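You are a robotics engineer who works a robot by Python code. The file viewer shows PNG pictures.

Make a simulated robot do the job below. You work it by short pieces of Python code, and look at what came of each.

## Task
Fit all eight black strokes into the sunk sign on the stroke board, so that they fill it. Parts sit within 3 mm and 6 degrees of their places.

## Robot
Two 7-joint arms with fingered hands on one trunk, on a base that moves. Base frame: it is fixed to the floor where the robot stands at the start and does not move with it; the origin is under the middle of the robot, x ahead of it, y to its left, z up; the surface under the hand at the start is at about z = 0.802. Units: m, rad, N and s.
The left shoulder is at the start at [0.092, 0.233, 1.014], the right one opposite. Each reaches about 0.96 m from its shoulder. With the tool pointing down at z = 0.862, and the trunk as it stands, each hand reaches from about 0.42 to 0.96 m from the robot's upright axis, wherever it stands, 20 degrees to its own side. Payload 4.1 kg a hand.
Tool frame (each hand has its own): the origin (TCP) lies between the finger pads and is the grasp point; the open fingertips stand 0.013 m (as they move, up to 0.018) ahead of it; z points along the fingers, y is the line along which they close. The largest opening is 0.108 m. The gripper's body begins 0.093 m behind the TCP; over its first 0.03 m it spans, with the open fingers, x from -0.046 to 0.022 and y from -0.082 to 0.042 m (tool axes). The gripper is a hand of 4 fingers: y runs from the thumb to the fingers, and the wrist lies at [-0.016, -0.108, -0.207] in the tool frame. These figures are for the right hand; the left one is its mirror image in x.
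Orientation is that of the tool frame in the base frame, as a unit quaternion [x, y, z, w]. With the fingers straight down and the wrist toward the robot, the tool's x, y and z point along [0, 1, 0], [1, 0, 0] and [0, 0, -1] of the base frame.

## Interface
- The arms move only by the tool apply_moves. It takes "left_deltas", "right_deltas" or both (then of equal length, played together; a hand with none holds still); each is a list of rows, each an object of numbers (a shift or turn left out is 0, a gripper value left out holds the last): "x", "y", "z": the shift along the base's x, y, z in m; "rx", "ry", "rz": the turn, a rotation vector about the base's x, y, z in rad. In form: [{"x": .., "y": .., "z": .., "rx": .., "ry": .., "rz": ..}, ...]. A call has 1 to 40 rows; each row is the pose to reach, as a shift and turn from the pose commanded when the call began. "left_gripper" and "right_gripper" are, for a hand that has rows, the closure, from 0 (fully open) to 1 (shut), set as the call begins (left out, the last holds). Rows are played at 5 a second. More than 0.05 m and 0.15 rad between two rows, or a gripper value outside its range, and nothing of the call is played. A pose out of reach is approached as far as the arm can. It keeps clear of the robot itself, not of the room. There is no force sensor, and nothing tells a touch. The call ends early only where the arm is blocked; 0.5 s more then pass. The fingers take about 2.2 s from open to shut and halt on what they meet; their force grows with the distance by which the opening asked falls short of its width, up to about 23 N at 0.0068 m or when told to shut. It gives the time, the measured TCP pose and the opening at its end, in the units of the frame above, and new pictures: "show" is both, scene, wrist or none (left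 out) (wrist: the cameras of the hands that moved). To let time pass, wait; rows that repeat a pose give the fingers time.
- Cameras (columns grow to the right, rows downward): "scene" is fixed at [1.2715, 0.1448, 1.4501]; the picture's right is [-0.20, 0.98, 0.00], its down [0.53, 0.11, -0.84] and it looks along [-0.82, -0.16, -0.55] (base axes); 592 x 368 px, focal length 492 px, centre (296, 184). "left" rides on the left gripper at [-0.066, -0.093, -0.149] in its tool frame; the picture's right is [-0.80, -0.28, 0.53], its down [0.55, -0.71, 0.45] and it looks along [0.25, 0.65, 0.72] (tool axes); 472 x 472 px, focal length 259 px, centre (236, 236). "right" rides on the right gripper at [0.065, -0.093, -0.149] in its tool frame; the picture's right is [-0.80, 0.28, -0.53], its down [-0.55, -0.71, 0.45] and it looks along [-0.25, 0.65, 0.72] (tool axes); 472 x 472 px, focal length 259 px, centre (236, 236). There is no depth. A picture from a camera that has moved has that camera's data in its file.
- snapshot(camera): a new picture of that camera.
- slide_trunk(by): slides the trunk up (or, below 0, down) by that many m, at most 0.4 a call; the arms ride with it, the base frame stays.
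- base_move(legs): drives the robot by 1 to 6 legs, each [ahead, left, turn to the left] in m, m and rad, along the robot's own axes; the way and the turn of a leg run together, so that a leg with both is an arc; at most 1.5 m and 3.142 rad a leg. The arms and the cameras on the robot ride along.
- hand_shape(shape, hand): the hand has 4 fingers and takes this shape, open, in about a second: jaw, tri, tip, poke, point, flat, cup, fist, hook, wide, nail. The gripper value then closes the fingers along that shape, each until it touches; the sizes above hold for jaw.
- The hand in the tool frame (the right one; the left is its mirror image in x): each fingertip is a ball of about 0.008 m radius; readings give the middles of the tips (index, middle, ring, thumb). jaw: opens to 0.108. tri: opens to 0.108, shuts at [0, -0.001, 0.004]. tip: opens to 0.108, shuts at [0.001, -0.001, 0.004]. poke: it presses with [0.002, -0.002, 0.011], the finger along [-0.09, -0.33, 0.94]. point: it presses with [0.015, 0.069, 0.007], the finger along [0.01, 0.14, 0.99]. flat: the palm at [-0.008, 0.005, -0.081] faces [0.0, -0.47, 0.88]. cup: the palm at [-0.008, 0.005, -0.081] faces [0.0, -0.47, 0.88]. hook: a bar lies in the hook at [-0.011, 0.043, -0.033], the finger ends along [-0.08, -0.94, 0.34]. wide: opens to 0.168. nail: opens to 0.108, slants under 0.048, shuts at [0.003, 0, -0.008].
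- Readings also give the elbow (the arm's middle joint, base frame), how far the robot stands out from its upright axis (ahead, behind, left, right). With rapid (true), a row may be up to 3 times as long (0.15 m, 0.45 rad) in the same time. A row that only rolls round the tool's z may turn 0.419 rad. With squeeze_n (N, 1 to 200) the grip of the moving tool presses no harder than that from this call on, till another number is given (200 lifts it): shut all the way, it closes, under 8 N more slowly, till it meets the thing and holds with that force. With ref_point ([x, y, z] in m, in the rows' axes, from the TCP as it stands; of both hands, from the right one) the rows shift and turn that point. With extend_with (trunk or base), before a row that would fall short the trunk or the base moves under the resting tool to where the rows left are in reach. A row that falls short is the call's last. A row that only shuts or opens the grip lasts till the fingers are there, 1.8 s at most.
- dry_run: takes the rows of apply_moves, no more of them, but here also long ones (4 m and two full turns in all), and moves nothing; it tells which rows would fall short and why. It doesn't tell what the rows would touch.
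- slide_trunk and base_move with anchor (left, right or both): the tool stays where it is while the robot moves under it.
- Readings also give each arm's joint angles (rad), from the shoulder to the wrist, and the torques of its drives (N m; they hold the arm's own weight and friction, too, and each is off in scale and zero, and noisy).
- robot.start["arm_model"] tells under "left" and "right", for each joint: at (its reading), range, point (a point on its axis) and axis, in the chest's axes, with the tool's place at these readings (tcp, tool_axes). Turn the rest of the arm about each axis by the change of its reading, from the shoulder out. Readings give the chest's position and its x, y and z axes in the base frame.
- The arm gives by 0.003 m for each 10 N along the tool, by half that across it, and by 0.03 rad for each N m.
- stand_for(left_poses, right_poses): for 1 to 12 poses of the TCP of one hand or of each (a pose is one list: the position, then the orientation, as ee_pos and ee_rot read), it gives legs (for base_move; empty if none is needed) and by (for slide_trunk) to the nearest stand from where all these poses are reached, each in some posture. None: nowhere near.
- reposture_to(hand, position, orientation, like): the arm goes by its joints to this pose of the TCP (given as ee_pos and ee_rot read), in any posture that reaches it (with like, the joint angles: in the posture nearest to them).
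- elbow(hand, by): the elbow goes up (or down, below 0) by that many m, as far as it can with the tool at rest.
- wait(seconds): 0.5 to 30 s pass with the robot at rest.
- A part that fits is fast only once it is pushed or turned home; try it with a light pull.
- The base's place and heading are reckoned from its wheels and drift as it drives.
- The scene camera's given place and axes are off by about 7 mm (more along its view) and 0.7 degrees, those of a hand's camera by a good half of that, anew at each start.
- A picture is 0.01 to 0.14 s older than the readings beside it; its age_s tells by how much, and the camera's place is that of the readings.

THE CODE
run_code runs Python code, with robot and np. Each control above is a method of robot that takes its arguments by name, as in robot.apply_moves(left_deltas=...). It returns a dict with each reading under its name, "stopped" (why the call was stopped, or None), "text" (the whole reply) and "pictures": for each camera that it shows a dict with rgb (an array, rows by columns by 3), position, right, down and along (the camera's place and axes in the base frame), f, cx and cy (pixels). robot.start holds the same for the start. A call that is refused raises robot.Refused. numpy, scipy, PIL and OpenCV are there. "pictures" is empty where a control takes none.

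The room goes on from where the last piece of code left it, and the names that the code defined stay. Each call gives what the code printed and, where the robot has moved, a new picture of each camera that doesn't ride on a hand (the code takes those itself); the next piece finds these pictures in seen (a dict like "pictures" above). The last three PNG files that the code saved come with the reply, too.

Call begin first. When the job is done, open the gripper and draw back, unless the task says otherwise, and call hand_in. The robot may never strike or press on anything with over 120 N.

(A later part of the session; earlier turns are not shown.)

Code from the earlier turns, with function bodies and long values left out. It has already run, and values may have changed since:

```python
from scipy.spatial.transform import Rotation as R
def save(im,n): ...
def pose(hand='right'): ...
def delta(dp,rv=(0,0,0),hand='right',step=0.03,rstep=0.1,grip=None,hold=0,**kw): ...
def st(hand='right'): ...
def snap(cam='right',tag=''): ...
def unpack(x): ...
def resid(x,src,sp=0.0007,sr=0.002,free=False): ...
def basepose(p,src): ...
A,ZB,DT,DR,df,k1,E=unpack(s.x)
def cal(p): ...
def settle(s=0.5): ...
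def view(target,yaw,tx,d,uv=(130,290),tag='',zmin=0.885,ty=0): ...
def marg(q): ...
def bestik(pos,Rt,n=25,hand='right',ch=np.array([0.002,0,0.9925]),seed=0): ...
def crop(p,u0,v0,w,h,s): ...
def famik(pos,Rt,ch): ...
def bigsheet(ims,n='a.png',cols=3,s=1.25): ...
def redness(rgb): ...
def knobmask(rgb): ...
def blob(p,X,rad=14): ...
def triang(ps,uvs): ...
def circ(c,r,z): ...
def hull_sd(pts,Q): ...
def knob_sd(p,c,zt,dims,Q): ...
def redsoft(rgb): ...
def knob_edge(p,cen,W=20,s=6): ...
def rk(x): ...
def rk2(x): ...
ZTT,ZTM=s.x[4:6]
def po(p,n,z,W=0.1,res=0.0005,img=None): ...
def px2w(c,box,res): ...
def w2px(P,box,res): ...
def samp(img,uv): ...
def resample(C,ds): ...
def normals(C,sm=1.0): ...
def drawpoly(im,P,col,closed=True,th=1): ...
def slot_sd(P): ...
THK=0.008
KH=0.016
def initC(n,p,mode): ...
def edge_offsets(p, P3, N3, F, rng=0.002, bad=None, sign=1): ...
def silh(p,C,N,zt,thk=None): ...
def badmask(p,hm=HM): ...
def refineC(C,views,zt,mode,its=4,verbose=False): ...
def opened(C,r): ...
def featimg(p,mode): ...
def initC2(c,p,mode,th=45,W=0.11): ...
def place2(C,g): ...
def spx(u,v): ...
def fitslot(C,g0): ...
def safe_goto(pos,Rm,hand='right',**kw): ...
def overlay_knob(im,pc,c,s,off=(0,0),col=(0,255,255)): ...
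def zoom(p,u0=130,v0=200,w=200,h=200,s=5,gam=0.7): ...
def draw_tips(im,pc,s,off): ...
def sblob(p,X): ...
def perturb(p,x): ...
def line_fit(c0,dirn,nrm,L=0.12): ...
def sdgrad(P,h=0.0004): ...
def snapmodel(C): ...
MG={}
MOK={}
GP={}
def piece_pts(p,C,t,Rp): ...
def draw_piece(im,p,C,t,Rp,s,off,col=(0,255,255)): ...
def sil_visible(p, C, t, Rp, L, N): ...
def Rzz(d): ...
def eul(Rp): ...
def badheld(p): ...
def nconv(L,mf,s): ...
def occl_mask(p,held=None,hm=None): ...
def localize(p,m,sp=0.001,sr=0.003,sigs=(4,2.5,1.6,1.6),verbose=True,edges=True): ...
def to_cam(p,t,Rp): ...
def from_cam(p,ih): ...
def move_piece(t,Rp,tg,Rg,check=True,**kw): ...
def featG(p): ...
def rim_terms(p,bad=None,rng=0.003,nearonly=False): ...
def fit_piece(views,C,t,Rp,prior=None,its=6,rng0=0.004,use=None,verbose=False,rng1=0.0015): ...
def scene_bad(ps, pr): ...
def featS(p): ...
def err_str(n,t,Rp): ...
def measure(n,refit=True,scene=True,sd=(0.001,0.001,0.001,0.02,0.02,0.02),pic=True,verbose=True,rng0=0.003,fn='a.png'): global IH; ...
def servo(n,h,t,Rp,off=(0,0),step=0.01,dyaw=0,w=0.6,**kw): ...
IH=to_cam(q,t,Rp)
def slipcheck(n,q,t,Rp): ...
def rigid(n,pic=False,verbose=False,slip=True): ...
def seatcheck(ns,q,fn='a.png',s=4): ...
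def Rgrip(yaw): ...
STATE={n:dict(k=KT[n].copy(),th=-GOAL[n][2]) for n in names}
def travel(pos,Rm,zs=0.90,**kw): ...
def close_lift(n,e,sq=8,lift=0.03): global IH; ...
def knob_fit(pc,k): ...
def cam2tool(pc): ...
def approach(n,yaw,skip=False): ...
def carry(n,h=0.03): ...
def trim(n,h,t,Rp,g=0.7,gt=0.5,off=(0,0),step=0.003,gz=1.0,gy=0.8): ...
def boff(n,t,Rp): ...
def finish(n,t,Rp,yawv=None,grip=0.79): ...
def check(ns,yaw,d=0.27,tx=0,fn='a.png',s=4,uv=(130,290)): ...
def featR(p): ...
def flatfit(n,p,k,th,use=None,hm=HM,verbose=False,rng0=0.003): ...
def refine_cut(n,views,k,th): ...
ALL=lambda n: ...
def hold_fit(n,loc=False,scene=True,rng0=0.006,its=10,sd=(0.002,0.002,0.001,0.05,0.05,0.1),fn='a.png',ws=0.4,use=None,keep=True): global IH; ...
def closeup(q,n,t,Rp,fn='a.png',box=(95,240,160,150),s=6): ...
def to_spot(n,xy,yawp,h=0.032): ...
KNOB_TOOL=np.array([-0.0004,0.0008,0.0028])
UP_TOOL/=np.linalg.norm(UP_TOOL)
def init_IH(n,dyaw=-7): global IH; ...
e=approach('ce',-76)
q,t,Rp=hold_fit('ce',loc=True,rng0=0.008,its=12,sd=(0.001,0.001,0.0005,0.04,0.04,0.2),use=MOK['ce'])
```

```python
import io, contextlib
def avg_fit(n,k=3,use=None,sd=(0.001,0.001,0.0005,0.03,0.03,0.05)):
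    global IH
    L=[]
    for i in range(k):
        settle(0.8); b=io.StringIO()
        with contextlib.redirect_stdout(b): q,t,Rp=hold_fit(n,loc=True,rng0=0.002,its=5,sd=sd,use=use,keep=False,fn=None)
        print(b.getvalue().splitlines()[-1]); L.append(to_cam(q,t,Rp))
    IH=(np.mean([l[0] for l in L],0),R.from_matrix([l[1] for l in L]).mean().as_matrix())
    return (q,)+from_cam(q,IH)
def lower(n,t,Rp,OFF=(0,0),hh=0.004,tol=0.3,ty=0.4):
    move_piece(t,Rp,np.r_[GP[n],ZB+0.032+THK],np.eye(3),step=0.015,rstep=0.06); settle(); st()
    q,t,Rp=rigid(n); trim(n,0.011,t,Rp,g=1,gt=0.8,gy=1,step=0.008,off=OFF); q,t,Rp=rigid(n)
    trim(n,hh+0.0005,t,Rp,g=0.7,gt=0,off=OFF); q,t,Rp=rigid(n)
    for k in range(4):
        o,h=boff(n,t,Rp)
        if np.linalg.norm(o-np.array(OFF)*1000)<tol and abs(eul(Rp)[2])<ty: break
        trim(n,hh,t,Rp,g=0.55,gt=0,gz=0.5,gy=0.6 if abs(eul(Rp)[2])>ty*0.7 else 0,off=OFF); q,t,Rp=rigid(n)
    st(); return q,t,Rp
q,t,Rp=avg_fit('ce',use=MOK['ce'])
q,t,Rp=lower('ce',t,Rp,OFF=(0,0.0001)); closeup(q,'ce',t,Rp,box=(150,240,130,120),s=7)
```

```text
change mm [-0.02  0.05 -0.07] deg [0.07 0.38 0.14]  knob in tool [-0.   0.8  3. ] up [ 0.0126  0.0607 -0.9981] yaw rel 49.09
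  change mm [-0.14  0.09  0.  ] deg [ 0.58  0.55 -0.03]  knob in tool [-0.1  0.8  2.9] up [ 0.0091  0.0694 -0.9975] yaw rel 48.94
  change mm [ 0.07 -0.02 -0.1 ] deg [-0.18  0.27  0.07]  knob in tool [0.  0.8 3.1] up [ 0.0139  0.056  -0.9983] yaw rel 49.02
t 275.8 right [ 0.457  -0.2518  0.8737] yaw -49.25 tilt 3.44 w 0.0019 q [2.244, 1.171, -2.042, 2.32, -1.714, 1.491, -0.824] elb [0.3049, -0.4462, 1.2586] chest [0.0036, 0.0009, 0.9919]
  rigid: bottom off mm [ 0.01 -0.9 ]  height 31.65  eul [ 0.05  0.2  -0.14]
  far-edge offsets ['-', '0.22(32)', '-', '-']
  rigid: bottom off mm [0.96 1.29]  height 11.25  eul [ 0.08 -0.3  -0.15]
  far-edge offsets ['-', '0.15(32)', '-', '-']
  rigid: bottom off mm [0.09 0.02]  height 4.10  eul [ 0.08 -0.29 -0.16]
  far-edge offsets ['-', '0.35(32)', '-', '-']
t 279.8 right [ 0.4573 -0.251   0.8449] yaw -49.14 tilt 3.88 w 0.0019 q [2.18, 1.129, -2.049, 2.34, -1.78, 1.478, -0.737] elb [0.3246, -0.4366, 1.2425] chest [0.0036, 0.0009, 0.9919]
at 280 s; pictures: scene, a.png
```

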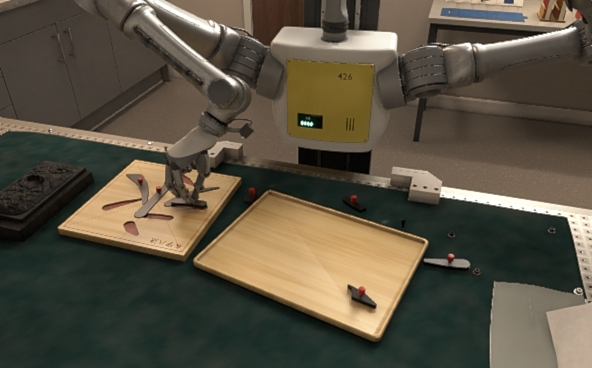

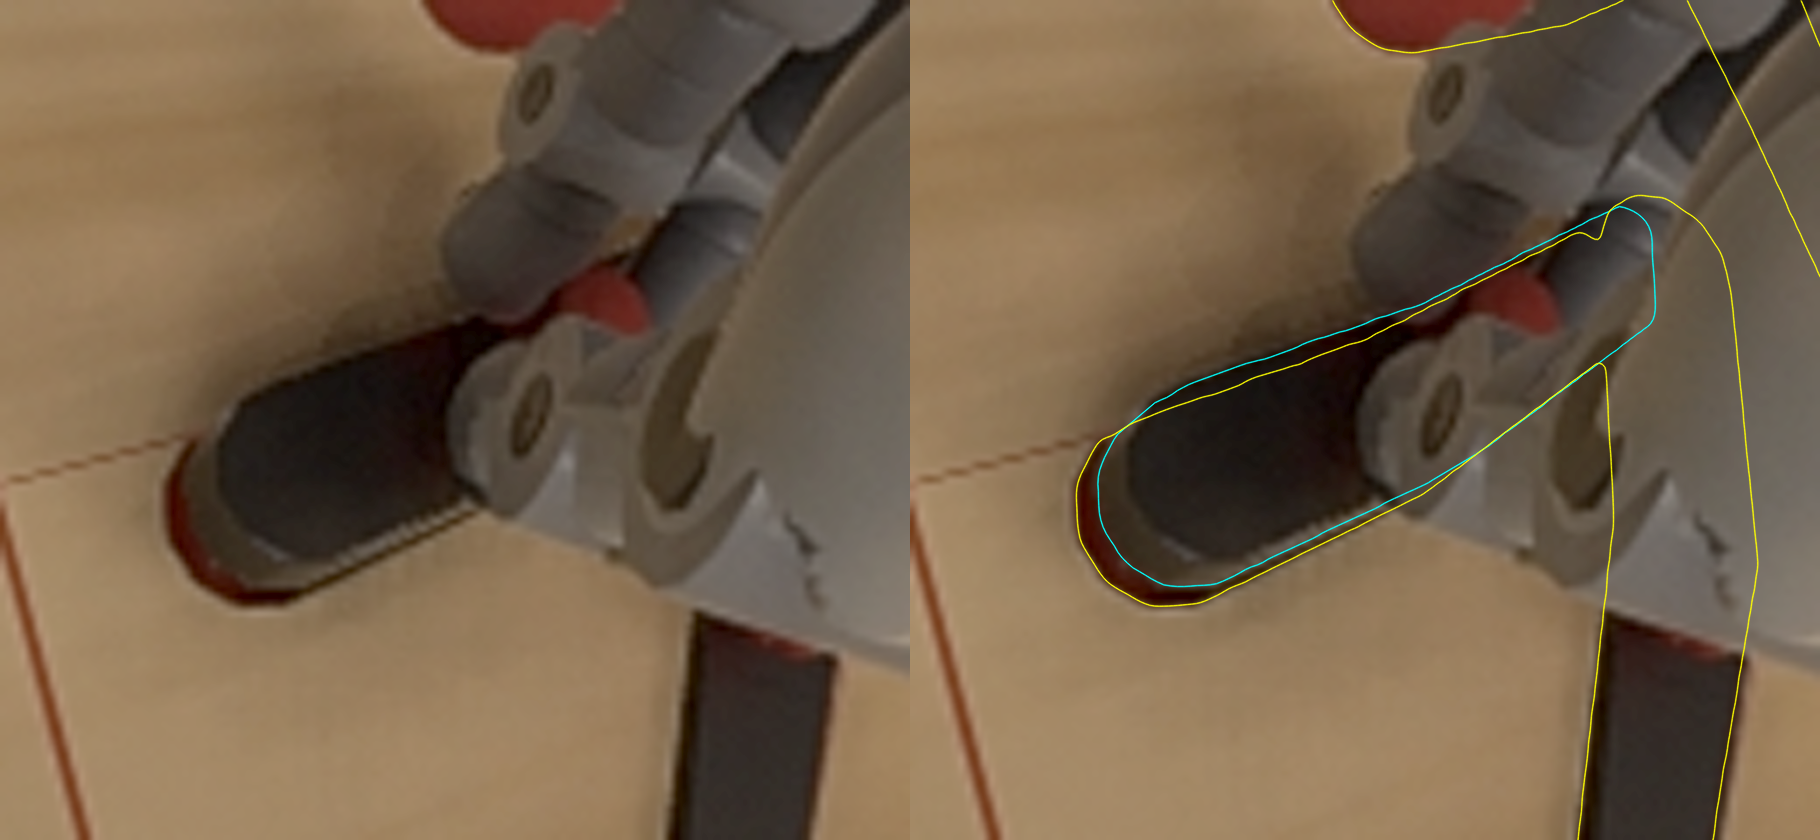

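```python
delta([0,0,-0.0065],step=0.0012); settle(); q,t,Rp=rigid('ce',pic=True); closeup(q,'ce',t,Rp,'b.png',box=(150,240,130,120),s=7)
```

```text
rigid: bottom off mm [-0.37  0.32]  height -1.61  eul [ 0.07 -0.3  -0.14]
  far-edge offsets ['-', '0.22(32)', '-', '-']
at 282 s; pictures: scene, a.png, b.png
```

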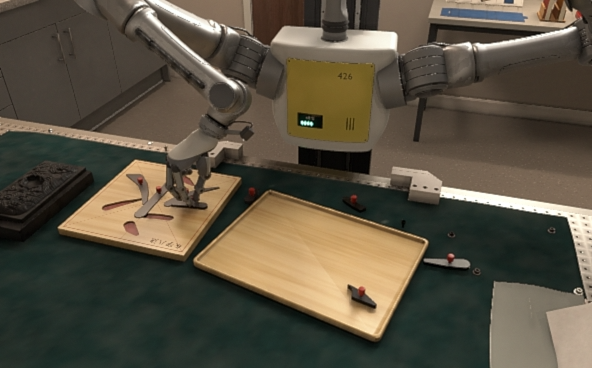

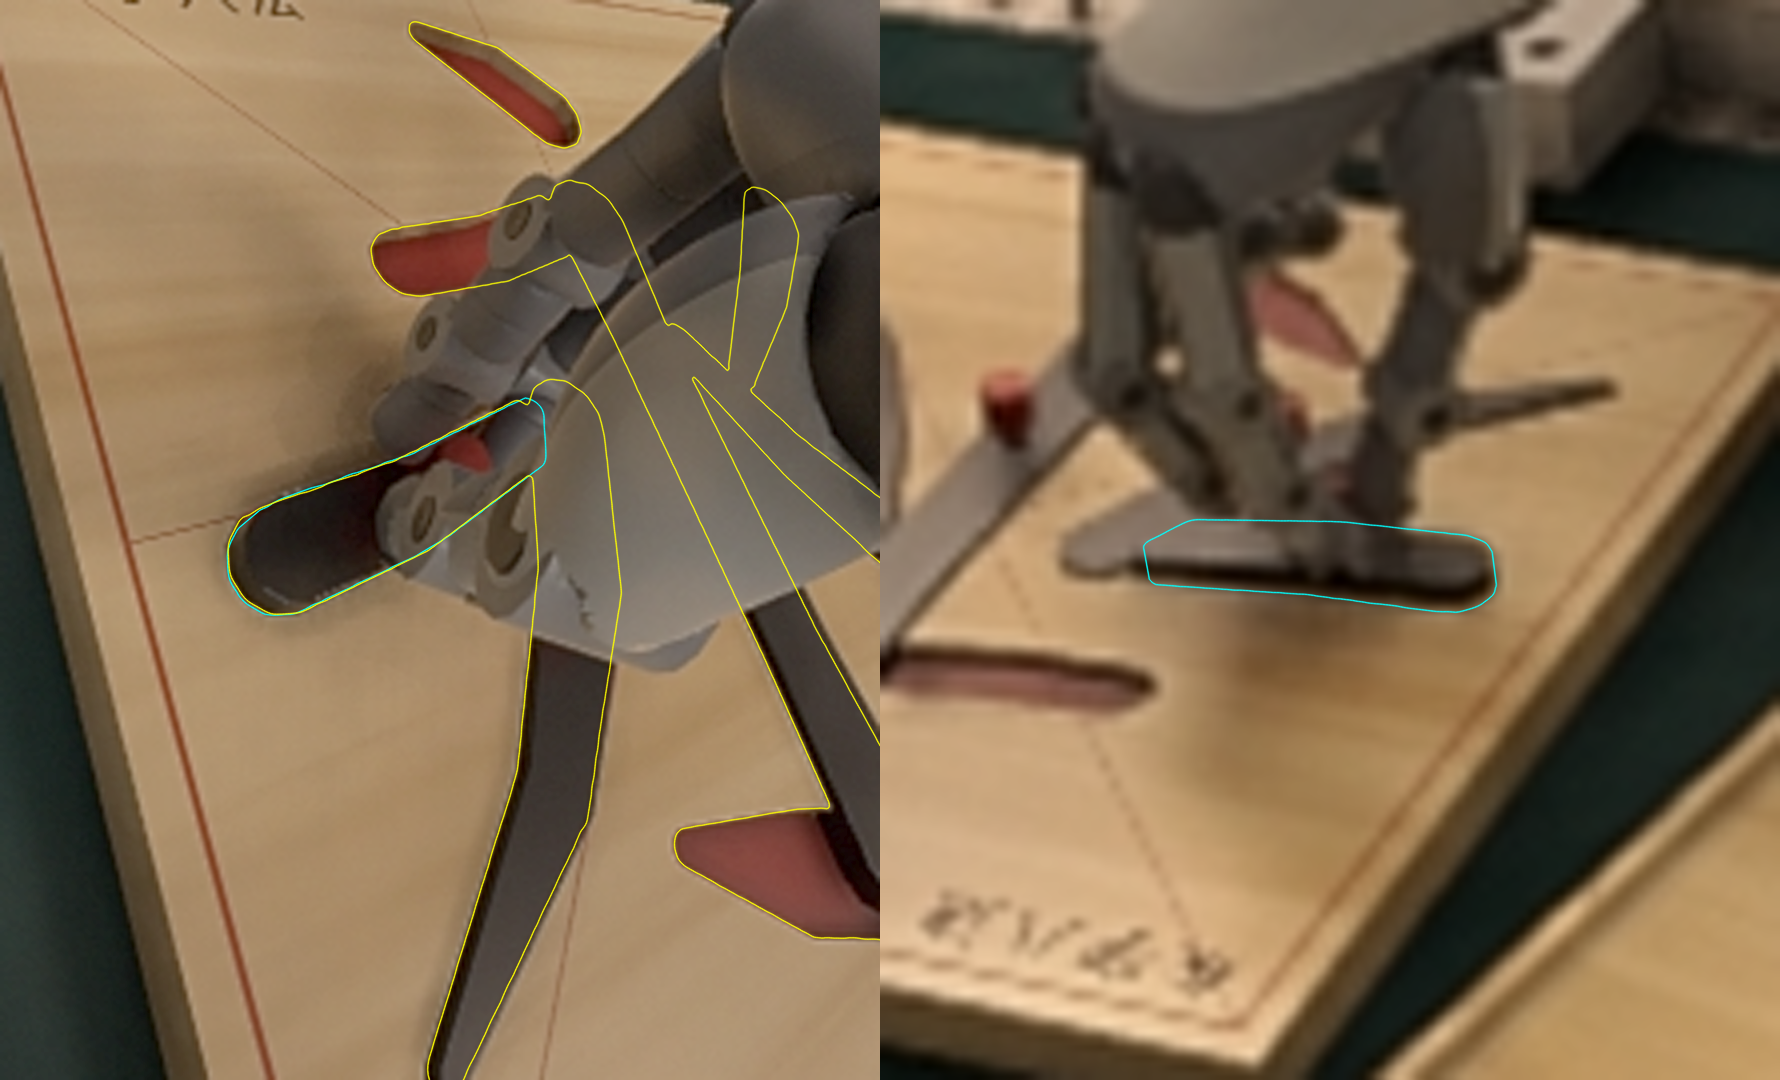

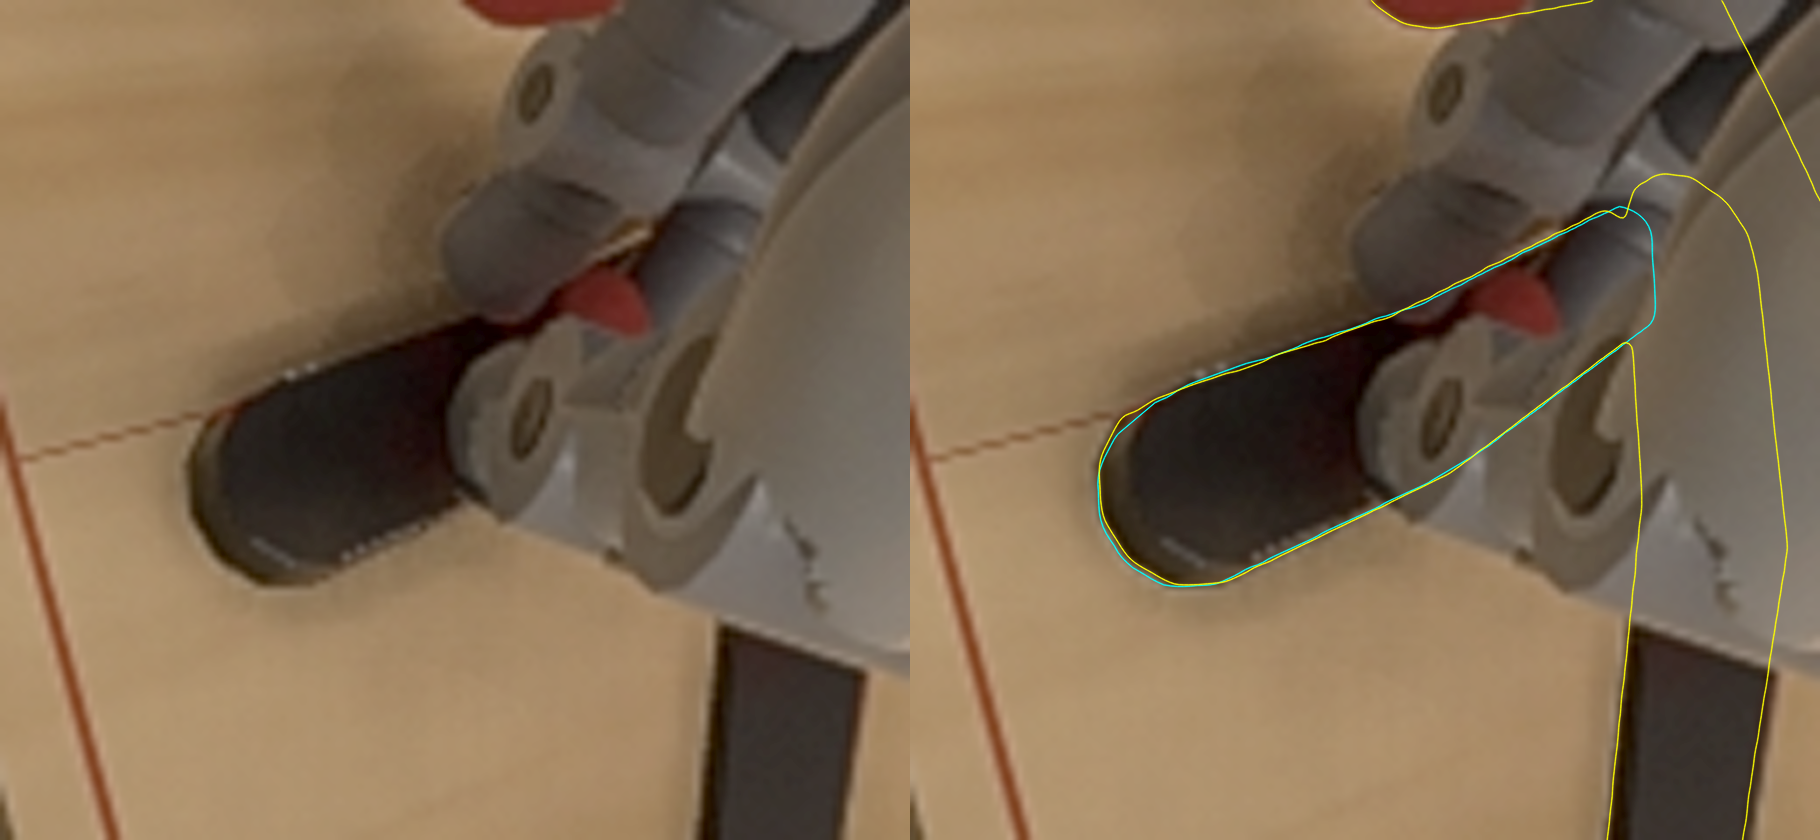

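```python
trim('ce',-0.0035,t,Rp,g=0.4,gt=0,gy=0,step=0.001); q,t,Rp=rigid('ce')
o,h=boff('ce',t,Rp); assert h<-2.5
finish('ce',t,Rp)
q=check(['ce','lue'],-70,d=0.27)
```

```text
rigid: bottom off mm [-0.08  0.29]  height -4.33  eul [ 0.08 -0.28 -0.15]
  far-edge offsets ['-', '0.06(32)', '-', '-']
  rigid: bottom off mm [-0.05  0.31]  height -4.30  eul [ 0.08 -0.29 -0.14]
  far-edge offsets ['-', '0.25(32)', '-', '-']
t 291.5 right [ 0.3885 -0.2819  0.9234] yaw -69.61 tilt 0.26 w 0.016 q [2.389, 1.307, -2.061, 2.363, -1.429, 1.667, -0.667] elb [0.2516, -0.4757, 1.2677] chest [0.0027, 0.0018, 0.9947]
  loc [-0.25  0.73  0.29] mm [-1.5  0.3  0.8] mrad n 31478 rms 0.0120 corr 0.98 sd [0.12 0.06 0.06 0.2  0.38 0.14]
at 291 s; pictures: scene, a.png
```

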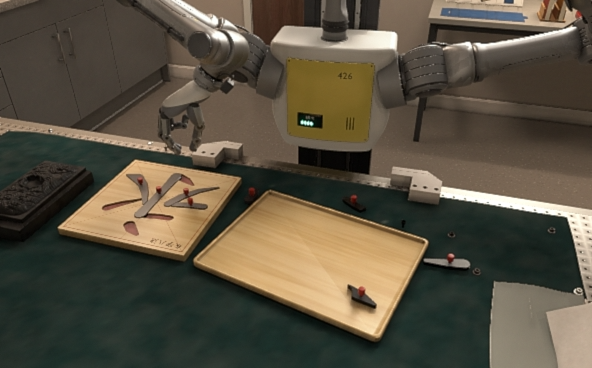

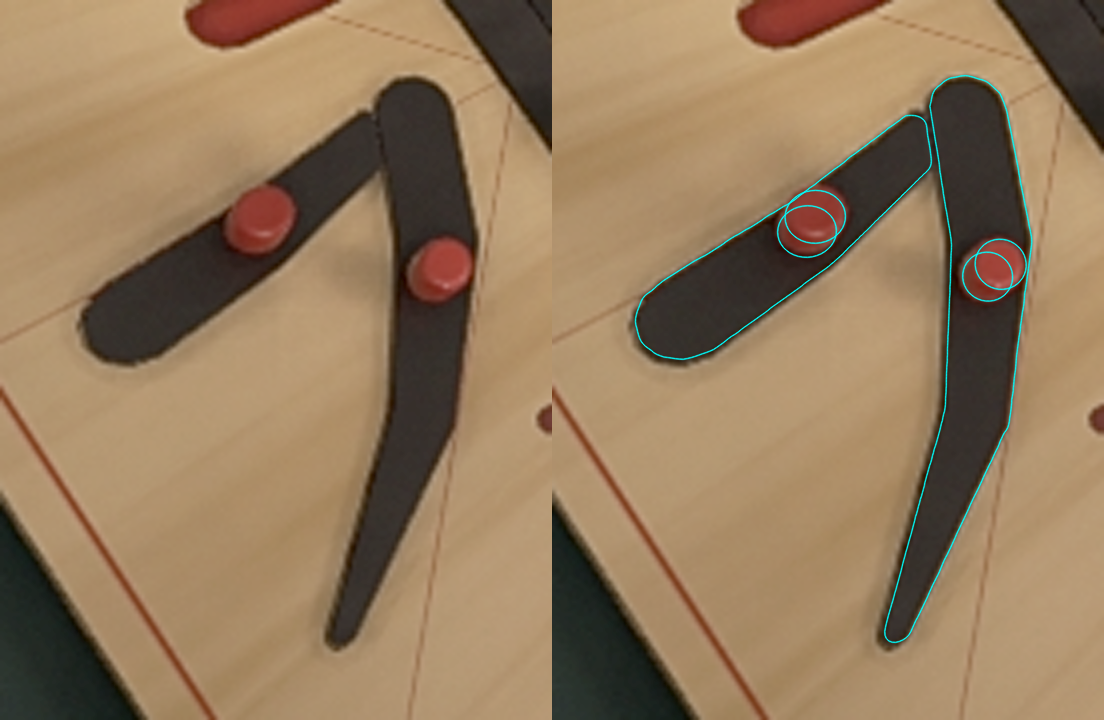

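```python
ZTRAY=ZTT-KH-THK
def put_down(n,xy,th):
    tp,tR=pose()
    if tp[2]<0.885: delta([0,0,0.89-tp[2]],step=0.012)
    t,Rp=from_cam(cal(snap('right')),IH); d=(th-eul(Rp)[2]+180)%360-180
    if abs(d)>100: move_piece(t,Rp,np.r_[(t[:2]+xy)/2,0.875],Rzz(eul(Rp)[2]+d/2),step=0.02,rstep=0.08); t,Rp=from_cam(cal(snap('right')),IH)
    move_piece(t,Rp,np.r_[xy,0.875],Rzz(th),step=0.02,rstep=0.08)
    t,Rp=from_cam(cal(snap('right')),IH); move_piece(t,Rp,np.r_[xy,ZTRAY+THK+0.012],Rzz(th),step=0.01); settle()
    q,t,Rp=hold_fit(n,scene=False,rng0=0.006,its=10,sd=(0.001,0.001,0.0003,0.02,0.02,0.2),fn=None,use=MOK[n])
    delta([0,0,ZTRAY+THK-t[2]],step=0.003); settle(); st()
    t,Rp=from_cam(cal(snap('right')),IH)
    delta([0,0,0],grip=0.76,hold=3); delta([0,0,0.03],step=0.008); delta([0,0,0.04],grip=0.85)
    STATE[n]=dict(k=np.r_[t[:2],ZTT],th=eul(Rp)[2]); print(STATE[n])
def relocate(n,p,rng0=0.006):
    k=STATE[n]['k']; t,Rp,_=flatfit(n,p,k,STATE[n]['th'],verbose=True,rng0=rng0); k2,r_=knob_fit(p,np.r_[t[:2],ZTT])
    print('  model origin',t,'knob-origin (piece frame)',np.round(Rp[:2,:2].T@(k2[:2]-t[:2])*1000,2),'th',eul(Rp)[2]); STATE[n]=dict(k=k2,th=eul(Rp)[2]); return t,Rp
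e=approach('hook',-35)
assert np.linalg.norm(e)<0.003
close_lift('hook',e); init_IH('hook')
put_down('hook',np.array([0.53,-0.04]),25)
p=cal(view(STATE['hook']['k']-[0,0,0.02],-60,0,0.26,tag='hook2')); t,Rp=relocate('hook',p)
im=zoom(p,80,240,100,100,6); draw_piece(im,p,MG['hook'],t,Rp,6,(80,240)); save(im,'a.png')
```

```text
knob shift [0.37 0.18 0.  ] res 0.27
t 300.5 right [0.6526 0.1394 0.8327] yaw -35.18 tilt 4.79 w 0.0273 q [2.068, 0.148, -1.859, 1.08, -1.569, 1.4, -1.213] elb [0.4223, -0.0943, 1.1611] chest [0.004, 0.003, 0.993]
residual [ 0.48 -0.42  0.  ] res 0.38
t 305.4 right [0.6515 0.1397 0.8619] yaw -35.18 tilt 4.79 w 0.0029 q [2.103, 0.173, -1.836, 1.075, -1.548, 1.428, -1.25] elb [0.4179, -0.1015, 1.1779] chest [0.0039, 0.003, 0.993]
[[0.0088, 0.0074, 0.0039], [-0.0087, 0.0061, 0.0048], [-0.0268, -0.0038, -0.0714], [0.0012, -0.0106, 0.0026]]
  fit n [69] mad 0.03 mm grow [0.04] sd mm [0.26 0.25 0.29] deg [1.09 1.11 0.85]
  wrist: bottom off mm [168.82 264.37]  height 1.67  eul [-0.21  0.35 23.93]
  change mm [-0.04  1.19 -0.03] deg [-0.1   0.21 -0.75]  knob in tool [0.8 0.7 2.8] up [-0.0179  0.0633 -0.9978] yaw rel 31.21
t 314.5 right [ 0.5296 -0.038   0.8324] yaw -7.22 tilt 3.73 w 0.0026 q [2.15, 0.71, -1.899, 2.053, -1.878, 1.164, -1.155] elb [0.3989, -0.2918, 1.2436] chest [0.0034, 0.0023, 0.9939]
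{'k': array([ 0.5304, -0.0375,  0.8337]), 'th': np.float64(23.97204689687945)}
t 322.3 right [ 0.4821 -0.0648  0.9071] yaw -59.73 tilt 0.34 w 0.0184 q [2.307, 0.672, -1.927, 1.902, -1.3, 1.529, -0.667] elb [0.3668, -0.2662, 1.2879] chest [0.003, 0.002, 0.9915]
  fit n [141] mad 0.08 mm grow [0.04] sd mm [0.08 0.2  0.1 ] deg [0.01 0.01 0.22]
  model origin [ 0.5306 -0.0374  0.8177] knob-origin (piece frame) [0.05 0.27] th 25.627633296034993
at 322 s; pictures: scene, b.png, a.png
```

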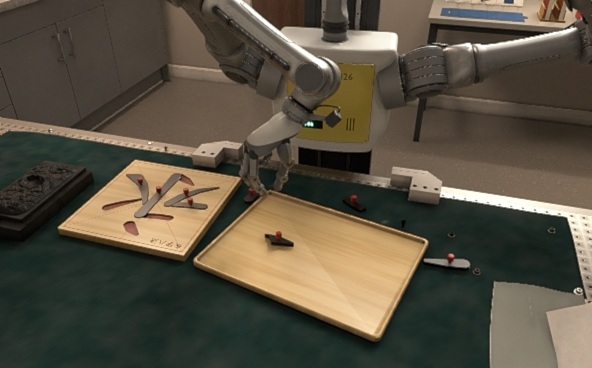

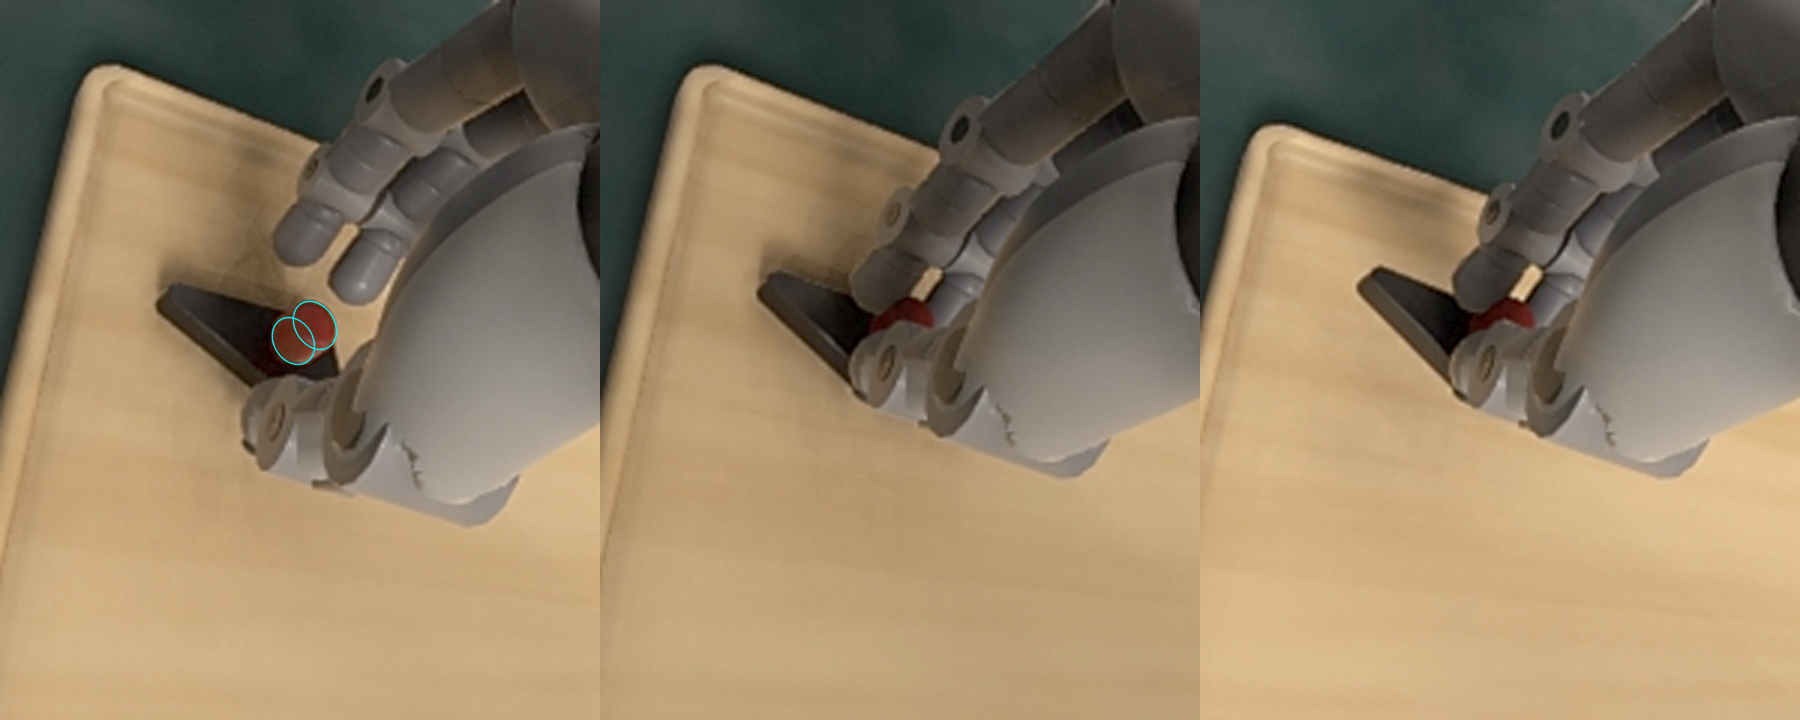

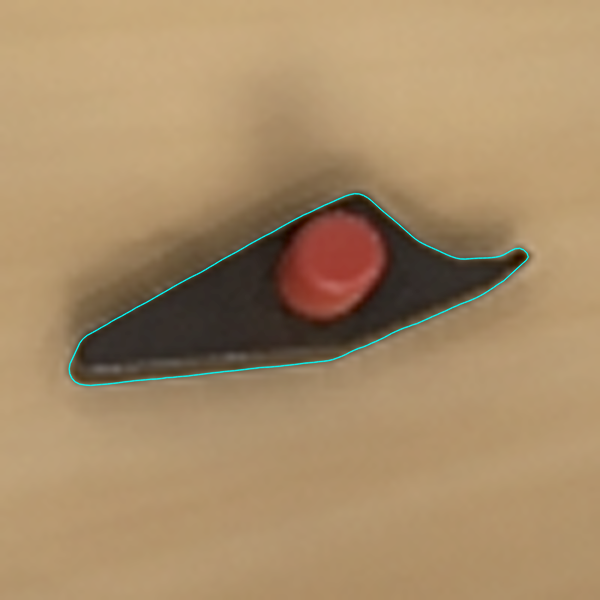

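```python
e=approach('hook',-80)
assert np.linalg.norm(e)<0.003
close_lift('hook',e); init_IH('hook')
to_spot('hook',(0.555,-0.275),35)
q,t,Rp=hold_fit('hook',loc=True,rng0=0.008,its=12,sd=(0.001,0.001,0.0005,0.04,0.04,0.2))
q,t,Rp=avg_fit('hook')
```

```text
knob shift [-0.48 -1.53  0.  ] res 0.22
t 328.3 right [ 0.5289 -0.0378  0.8314] yaw -80.01 tilt 4.93 w 0.0298 q [2.166, 0.414, -2.033, 1.592, -1.218, 1.587, -0.44] elb [0.4149, -0.1859, 1.2241] chest [0.003, 0.0031, 0.9919]
residual [ 0.47 -0.39  0.05] res 0.24
t 333.5 right [ 0.5305 -0.0364  0.8636] yaw -80.01 tilt 4.93 w 0.0044 q [2.203, 0.443, -2.012, 1.585, -1.199, 1.628, -0.476] elb [0.4065, -0.19, 1.2381] chest [0.003, 0.0031, 0.9919]
[[0.0093, 0.0053, 0.0037], [-0.0096, 0.0084, 0.0043], [-0.027, -0.0042, -0.0711], [0.001, -0.0123, 0.0038]]
t 340.3 right [ 0.5545 -0.2747  0.8734] yaw -63.51 tilt 3.10 w 0.0043 q [2.225, 1.044, -2.189, 1.922, -1.597, 1.436, -0.929] elb [0.3349, -0.411, 1.256] chest [0.0036, 0.0019, 0.9925]
  fit n [80] mad 0.07 mm grow [-0.15] sd mm [0.29 0.44 0.49] deg [1.87 2.19 0.51]
  wrist: bottom off mm [192.79  26.94]  height 33.14  eul [-1.12  1.16 34.43]
  fit n [81, 58] mad 0.07 mm grow [-0.16 -0.16] sd mm [0.28 0.32 0.43] deg [1.31 2.05 0.48]
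  both:  bottom off mm [192.8   27.01]  height 33.17  eul [-0.96  0.96 34.44]
  change mm [-1.6  -0.5   0.11] deg [-1.92  0.43 -0.55]  knob in tool [-1.8  0.2  2.7] up [ 0.0017  0.0334 -0.9994] yaw rel 97.99
  change mm [-0.44 -0.14  0.07] deg [-0.48 -0.02 -0.41]  knob in tool [-2.2  0.1  2.6] up [ 0.0053  0.0259 -0.9997] yaw rel 97.57
  change mm [ 0.04 -0.08  0.07] deg [-0.91 -0.4   0.2 ]  knob in tool [-1.8  0.1  2.6] up [ 0.0025  0.016  -0.9999] yaw rel 98.17
  change mm [ 0.02 -0.09  0.05] deg [-0.7  -0.29  0.22]  knob in tool [-1.8  0.2  2.6] up [ 0.0025  0.0201 -0.9998] yaw rel 98.19
at 343 s; pictures: scene, b.png, a.png
```

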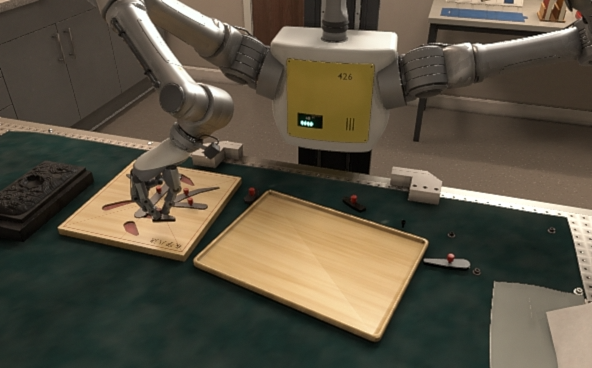

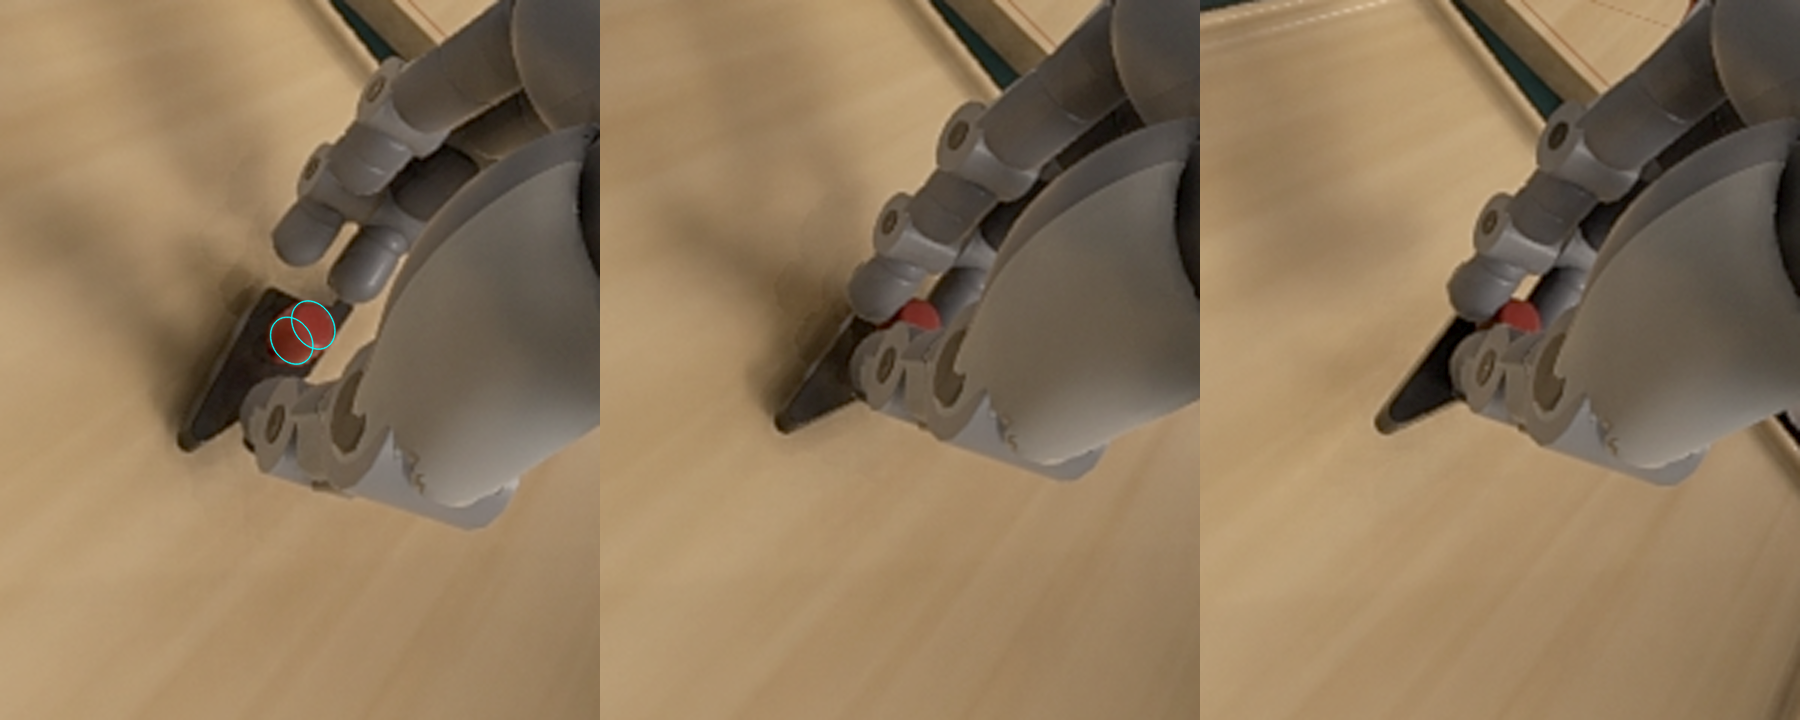

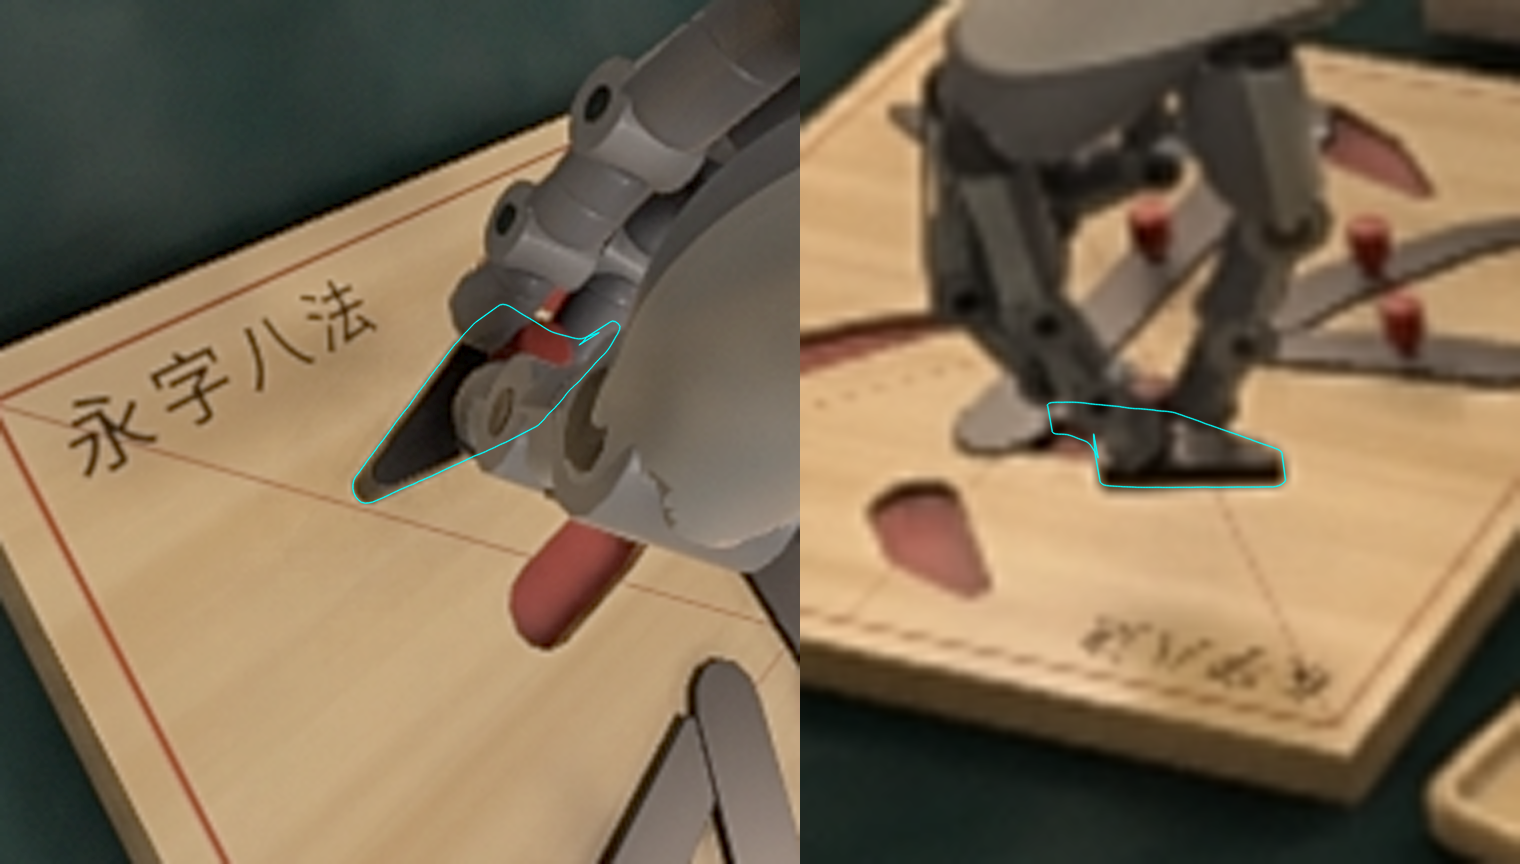

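```python
q,t,Rp=lower('hook',t,Rp,OFF=(0,0.0001),ty=0.6); closeup(q,'hook',t,Rp,box=(150,240,130,120),s=7)
```

```text
t 346.9 right [ 0.3638 -0.3027  0.8739] yaw -97.80 tilt 1.20 w 0.0048 q [2.276, 1.227, -2.19, 2.334, -1.321, 1.653, -0.208] elb [0.2896, -0.4638, 1.2533] chest [0.0031, 0.0017, 0.9922]
  rigid: bottom off mm [0.51 0.78]  height 31.86  eul [0.02 0.48 0.1 ]
Traceback (most recent call last):
  File "code65", line 2, in <module>
    q,t,Rp=lower('hook',t,Rp,OFF=(0,0.0001),ty=0.6); closeup(q,'hook',t,Rp,box=(150,240,130,120),s=7)
           ~~~~~^^^^^^^^^^^^^^^^^^^^^^^^^^^^^^^^^^^
  File "code60", line 14, in lower
    q,t,Rp=rigid(n); trim(n,0.011,t,Rp,g=1,gt=0.8,gy=1,step=0.008,off=OFF); q,t,Rp=rigid(n)
           ~~~~~^^^
  File "code38", line 15, in rigid
    if slip: slipcheck(n,q,t,Rp)
             ~~~~~~~~~^^^^^^^^^^
  File "code38", line 8, in slipcheck
    off,g=edge_offsets(q,P,N@Rp.T,featR(q),0.002,badheld(q)); ok=(~f)&(g>0)&MOK[n]; ok&=g>0.4*np.percentile(g[ok],75)
                                                                                              ~~~~~~~~~~~~~^^^^^^^^^^
IndexError: index -1 is out of bounds for axis 0 with size 0
at 347 s; pictures: scene
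```

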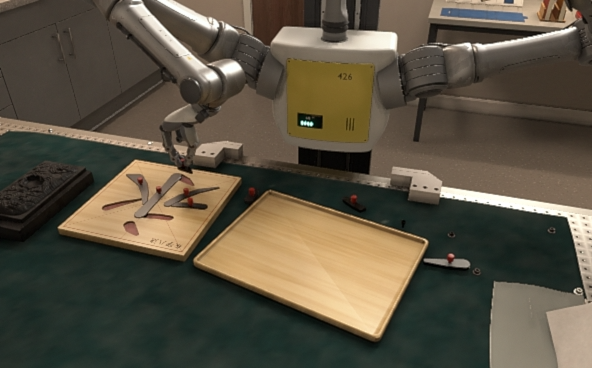

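```python
_slip=slipcheck
def slipcheck(n,q,t,Rp):
    try: _slip(n,q,t,Rp)
    except IndexError: pass
q,t,Rp=rigid('hook',verbose=True); closeup(q,'hook',t,Rp,'b.png',box=(150,240,130,120),s=7)
q,t,Rp=lower('hook',t,Rp,OFF=(0,0.0001),ty=0.6); closeup(q,'hook',t,Rp,box=(150,240,130,120),s=7)
```

```text
loc [ 0.09  0.12 -0.01] mm [0.3 0.3 0.1] mrad n 25412 rms 0.0112 corr 0.98 sd [0.08 0.09 0.08 0.33 0.24 0.21]
  rigid: bottom off mm [0.49 0.77]  height 31.83  eul [0.02 0.48 0.1 ]
  rigid: bottom off mm [0.49 0.77]  height 31.83  eul [0.02 0.48 0.1 ]
t 348.1 right [ 0.3608 -0.3031  0.8731] yaw -97.91 tilt 1.15 w 0.0049 q [2.29, 1.227, -2.208, 2.342, -1.326, 1.641, -0.202] elb [0.2853, -0.4621, 1.2577] chest [0.0031, 0.0017, 0.993]
  rigid: bottom off mm [-0.43 -0.24]  height 31.88  eul [0.07 0.05 0.1 ]
  rigid: bottom off mm [0.57 0.02]  height 10.98  eul [ 0.11 -0.38  0.11]
  rigid: bottom off mm [0.63 0.17]  height 4.53  eul [ 0.03 -0.31 -0.38]
  rigid: bottom off mm [-0.41  0.6 ]  height 4.17  eul [ 0.04 -0.31 -0.38]
  rigid: bottom off mm [-0.31  0.27]  height 3.75  eul [ 0.04 -0.31 -0.39]
  rigid: bottom off mm [-0.31  0.29]  height 3.79  eul [ 0.04 -0.32 -0.38]
  rigid: bottom off mm [0.8  0.15]  height 4.39  eul [ 0.04 -0.31 -0.38]
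t 356.9 right [ 0.3623 -0.303   0.8462] yaw -98.38 tilt 1.13 w 0.0049 q [2.218, 1.187, -2.213, 2.351, -1.375, 1.59, -0.134] elb [0.3066, -0.4563, 1.2464] chest [0.0032, 0.0017, 0.993]
at 357 s; pictures: scene, b.png, a.png
```

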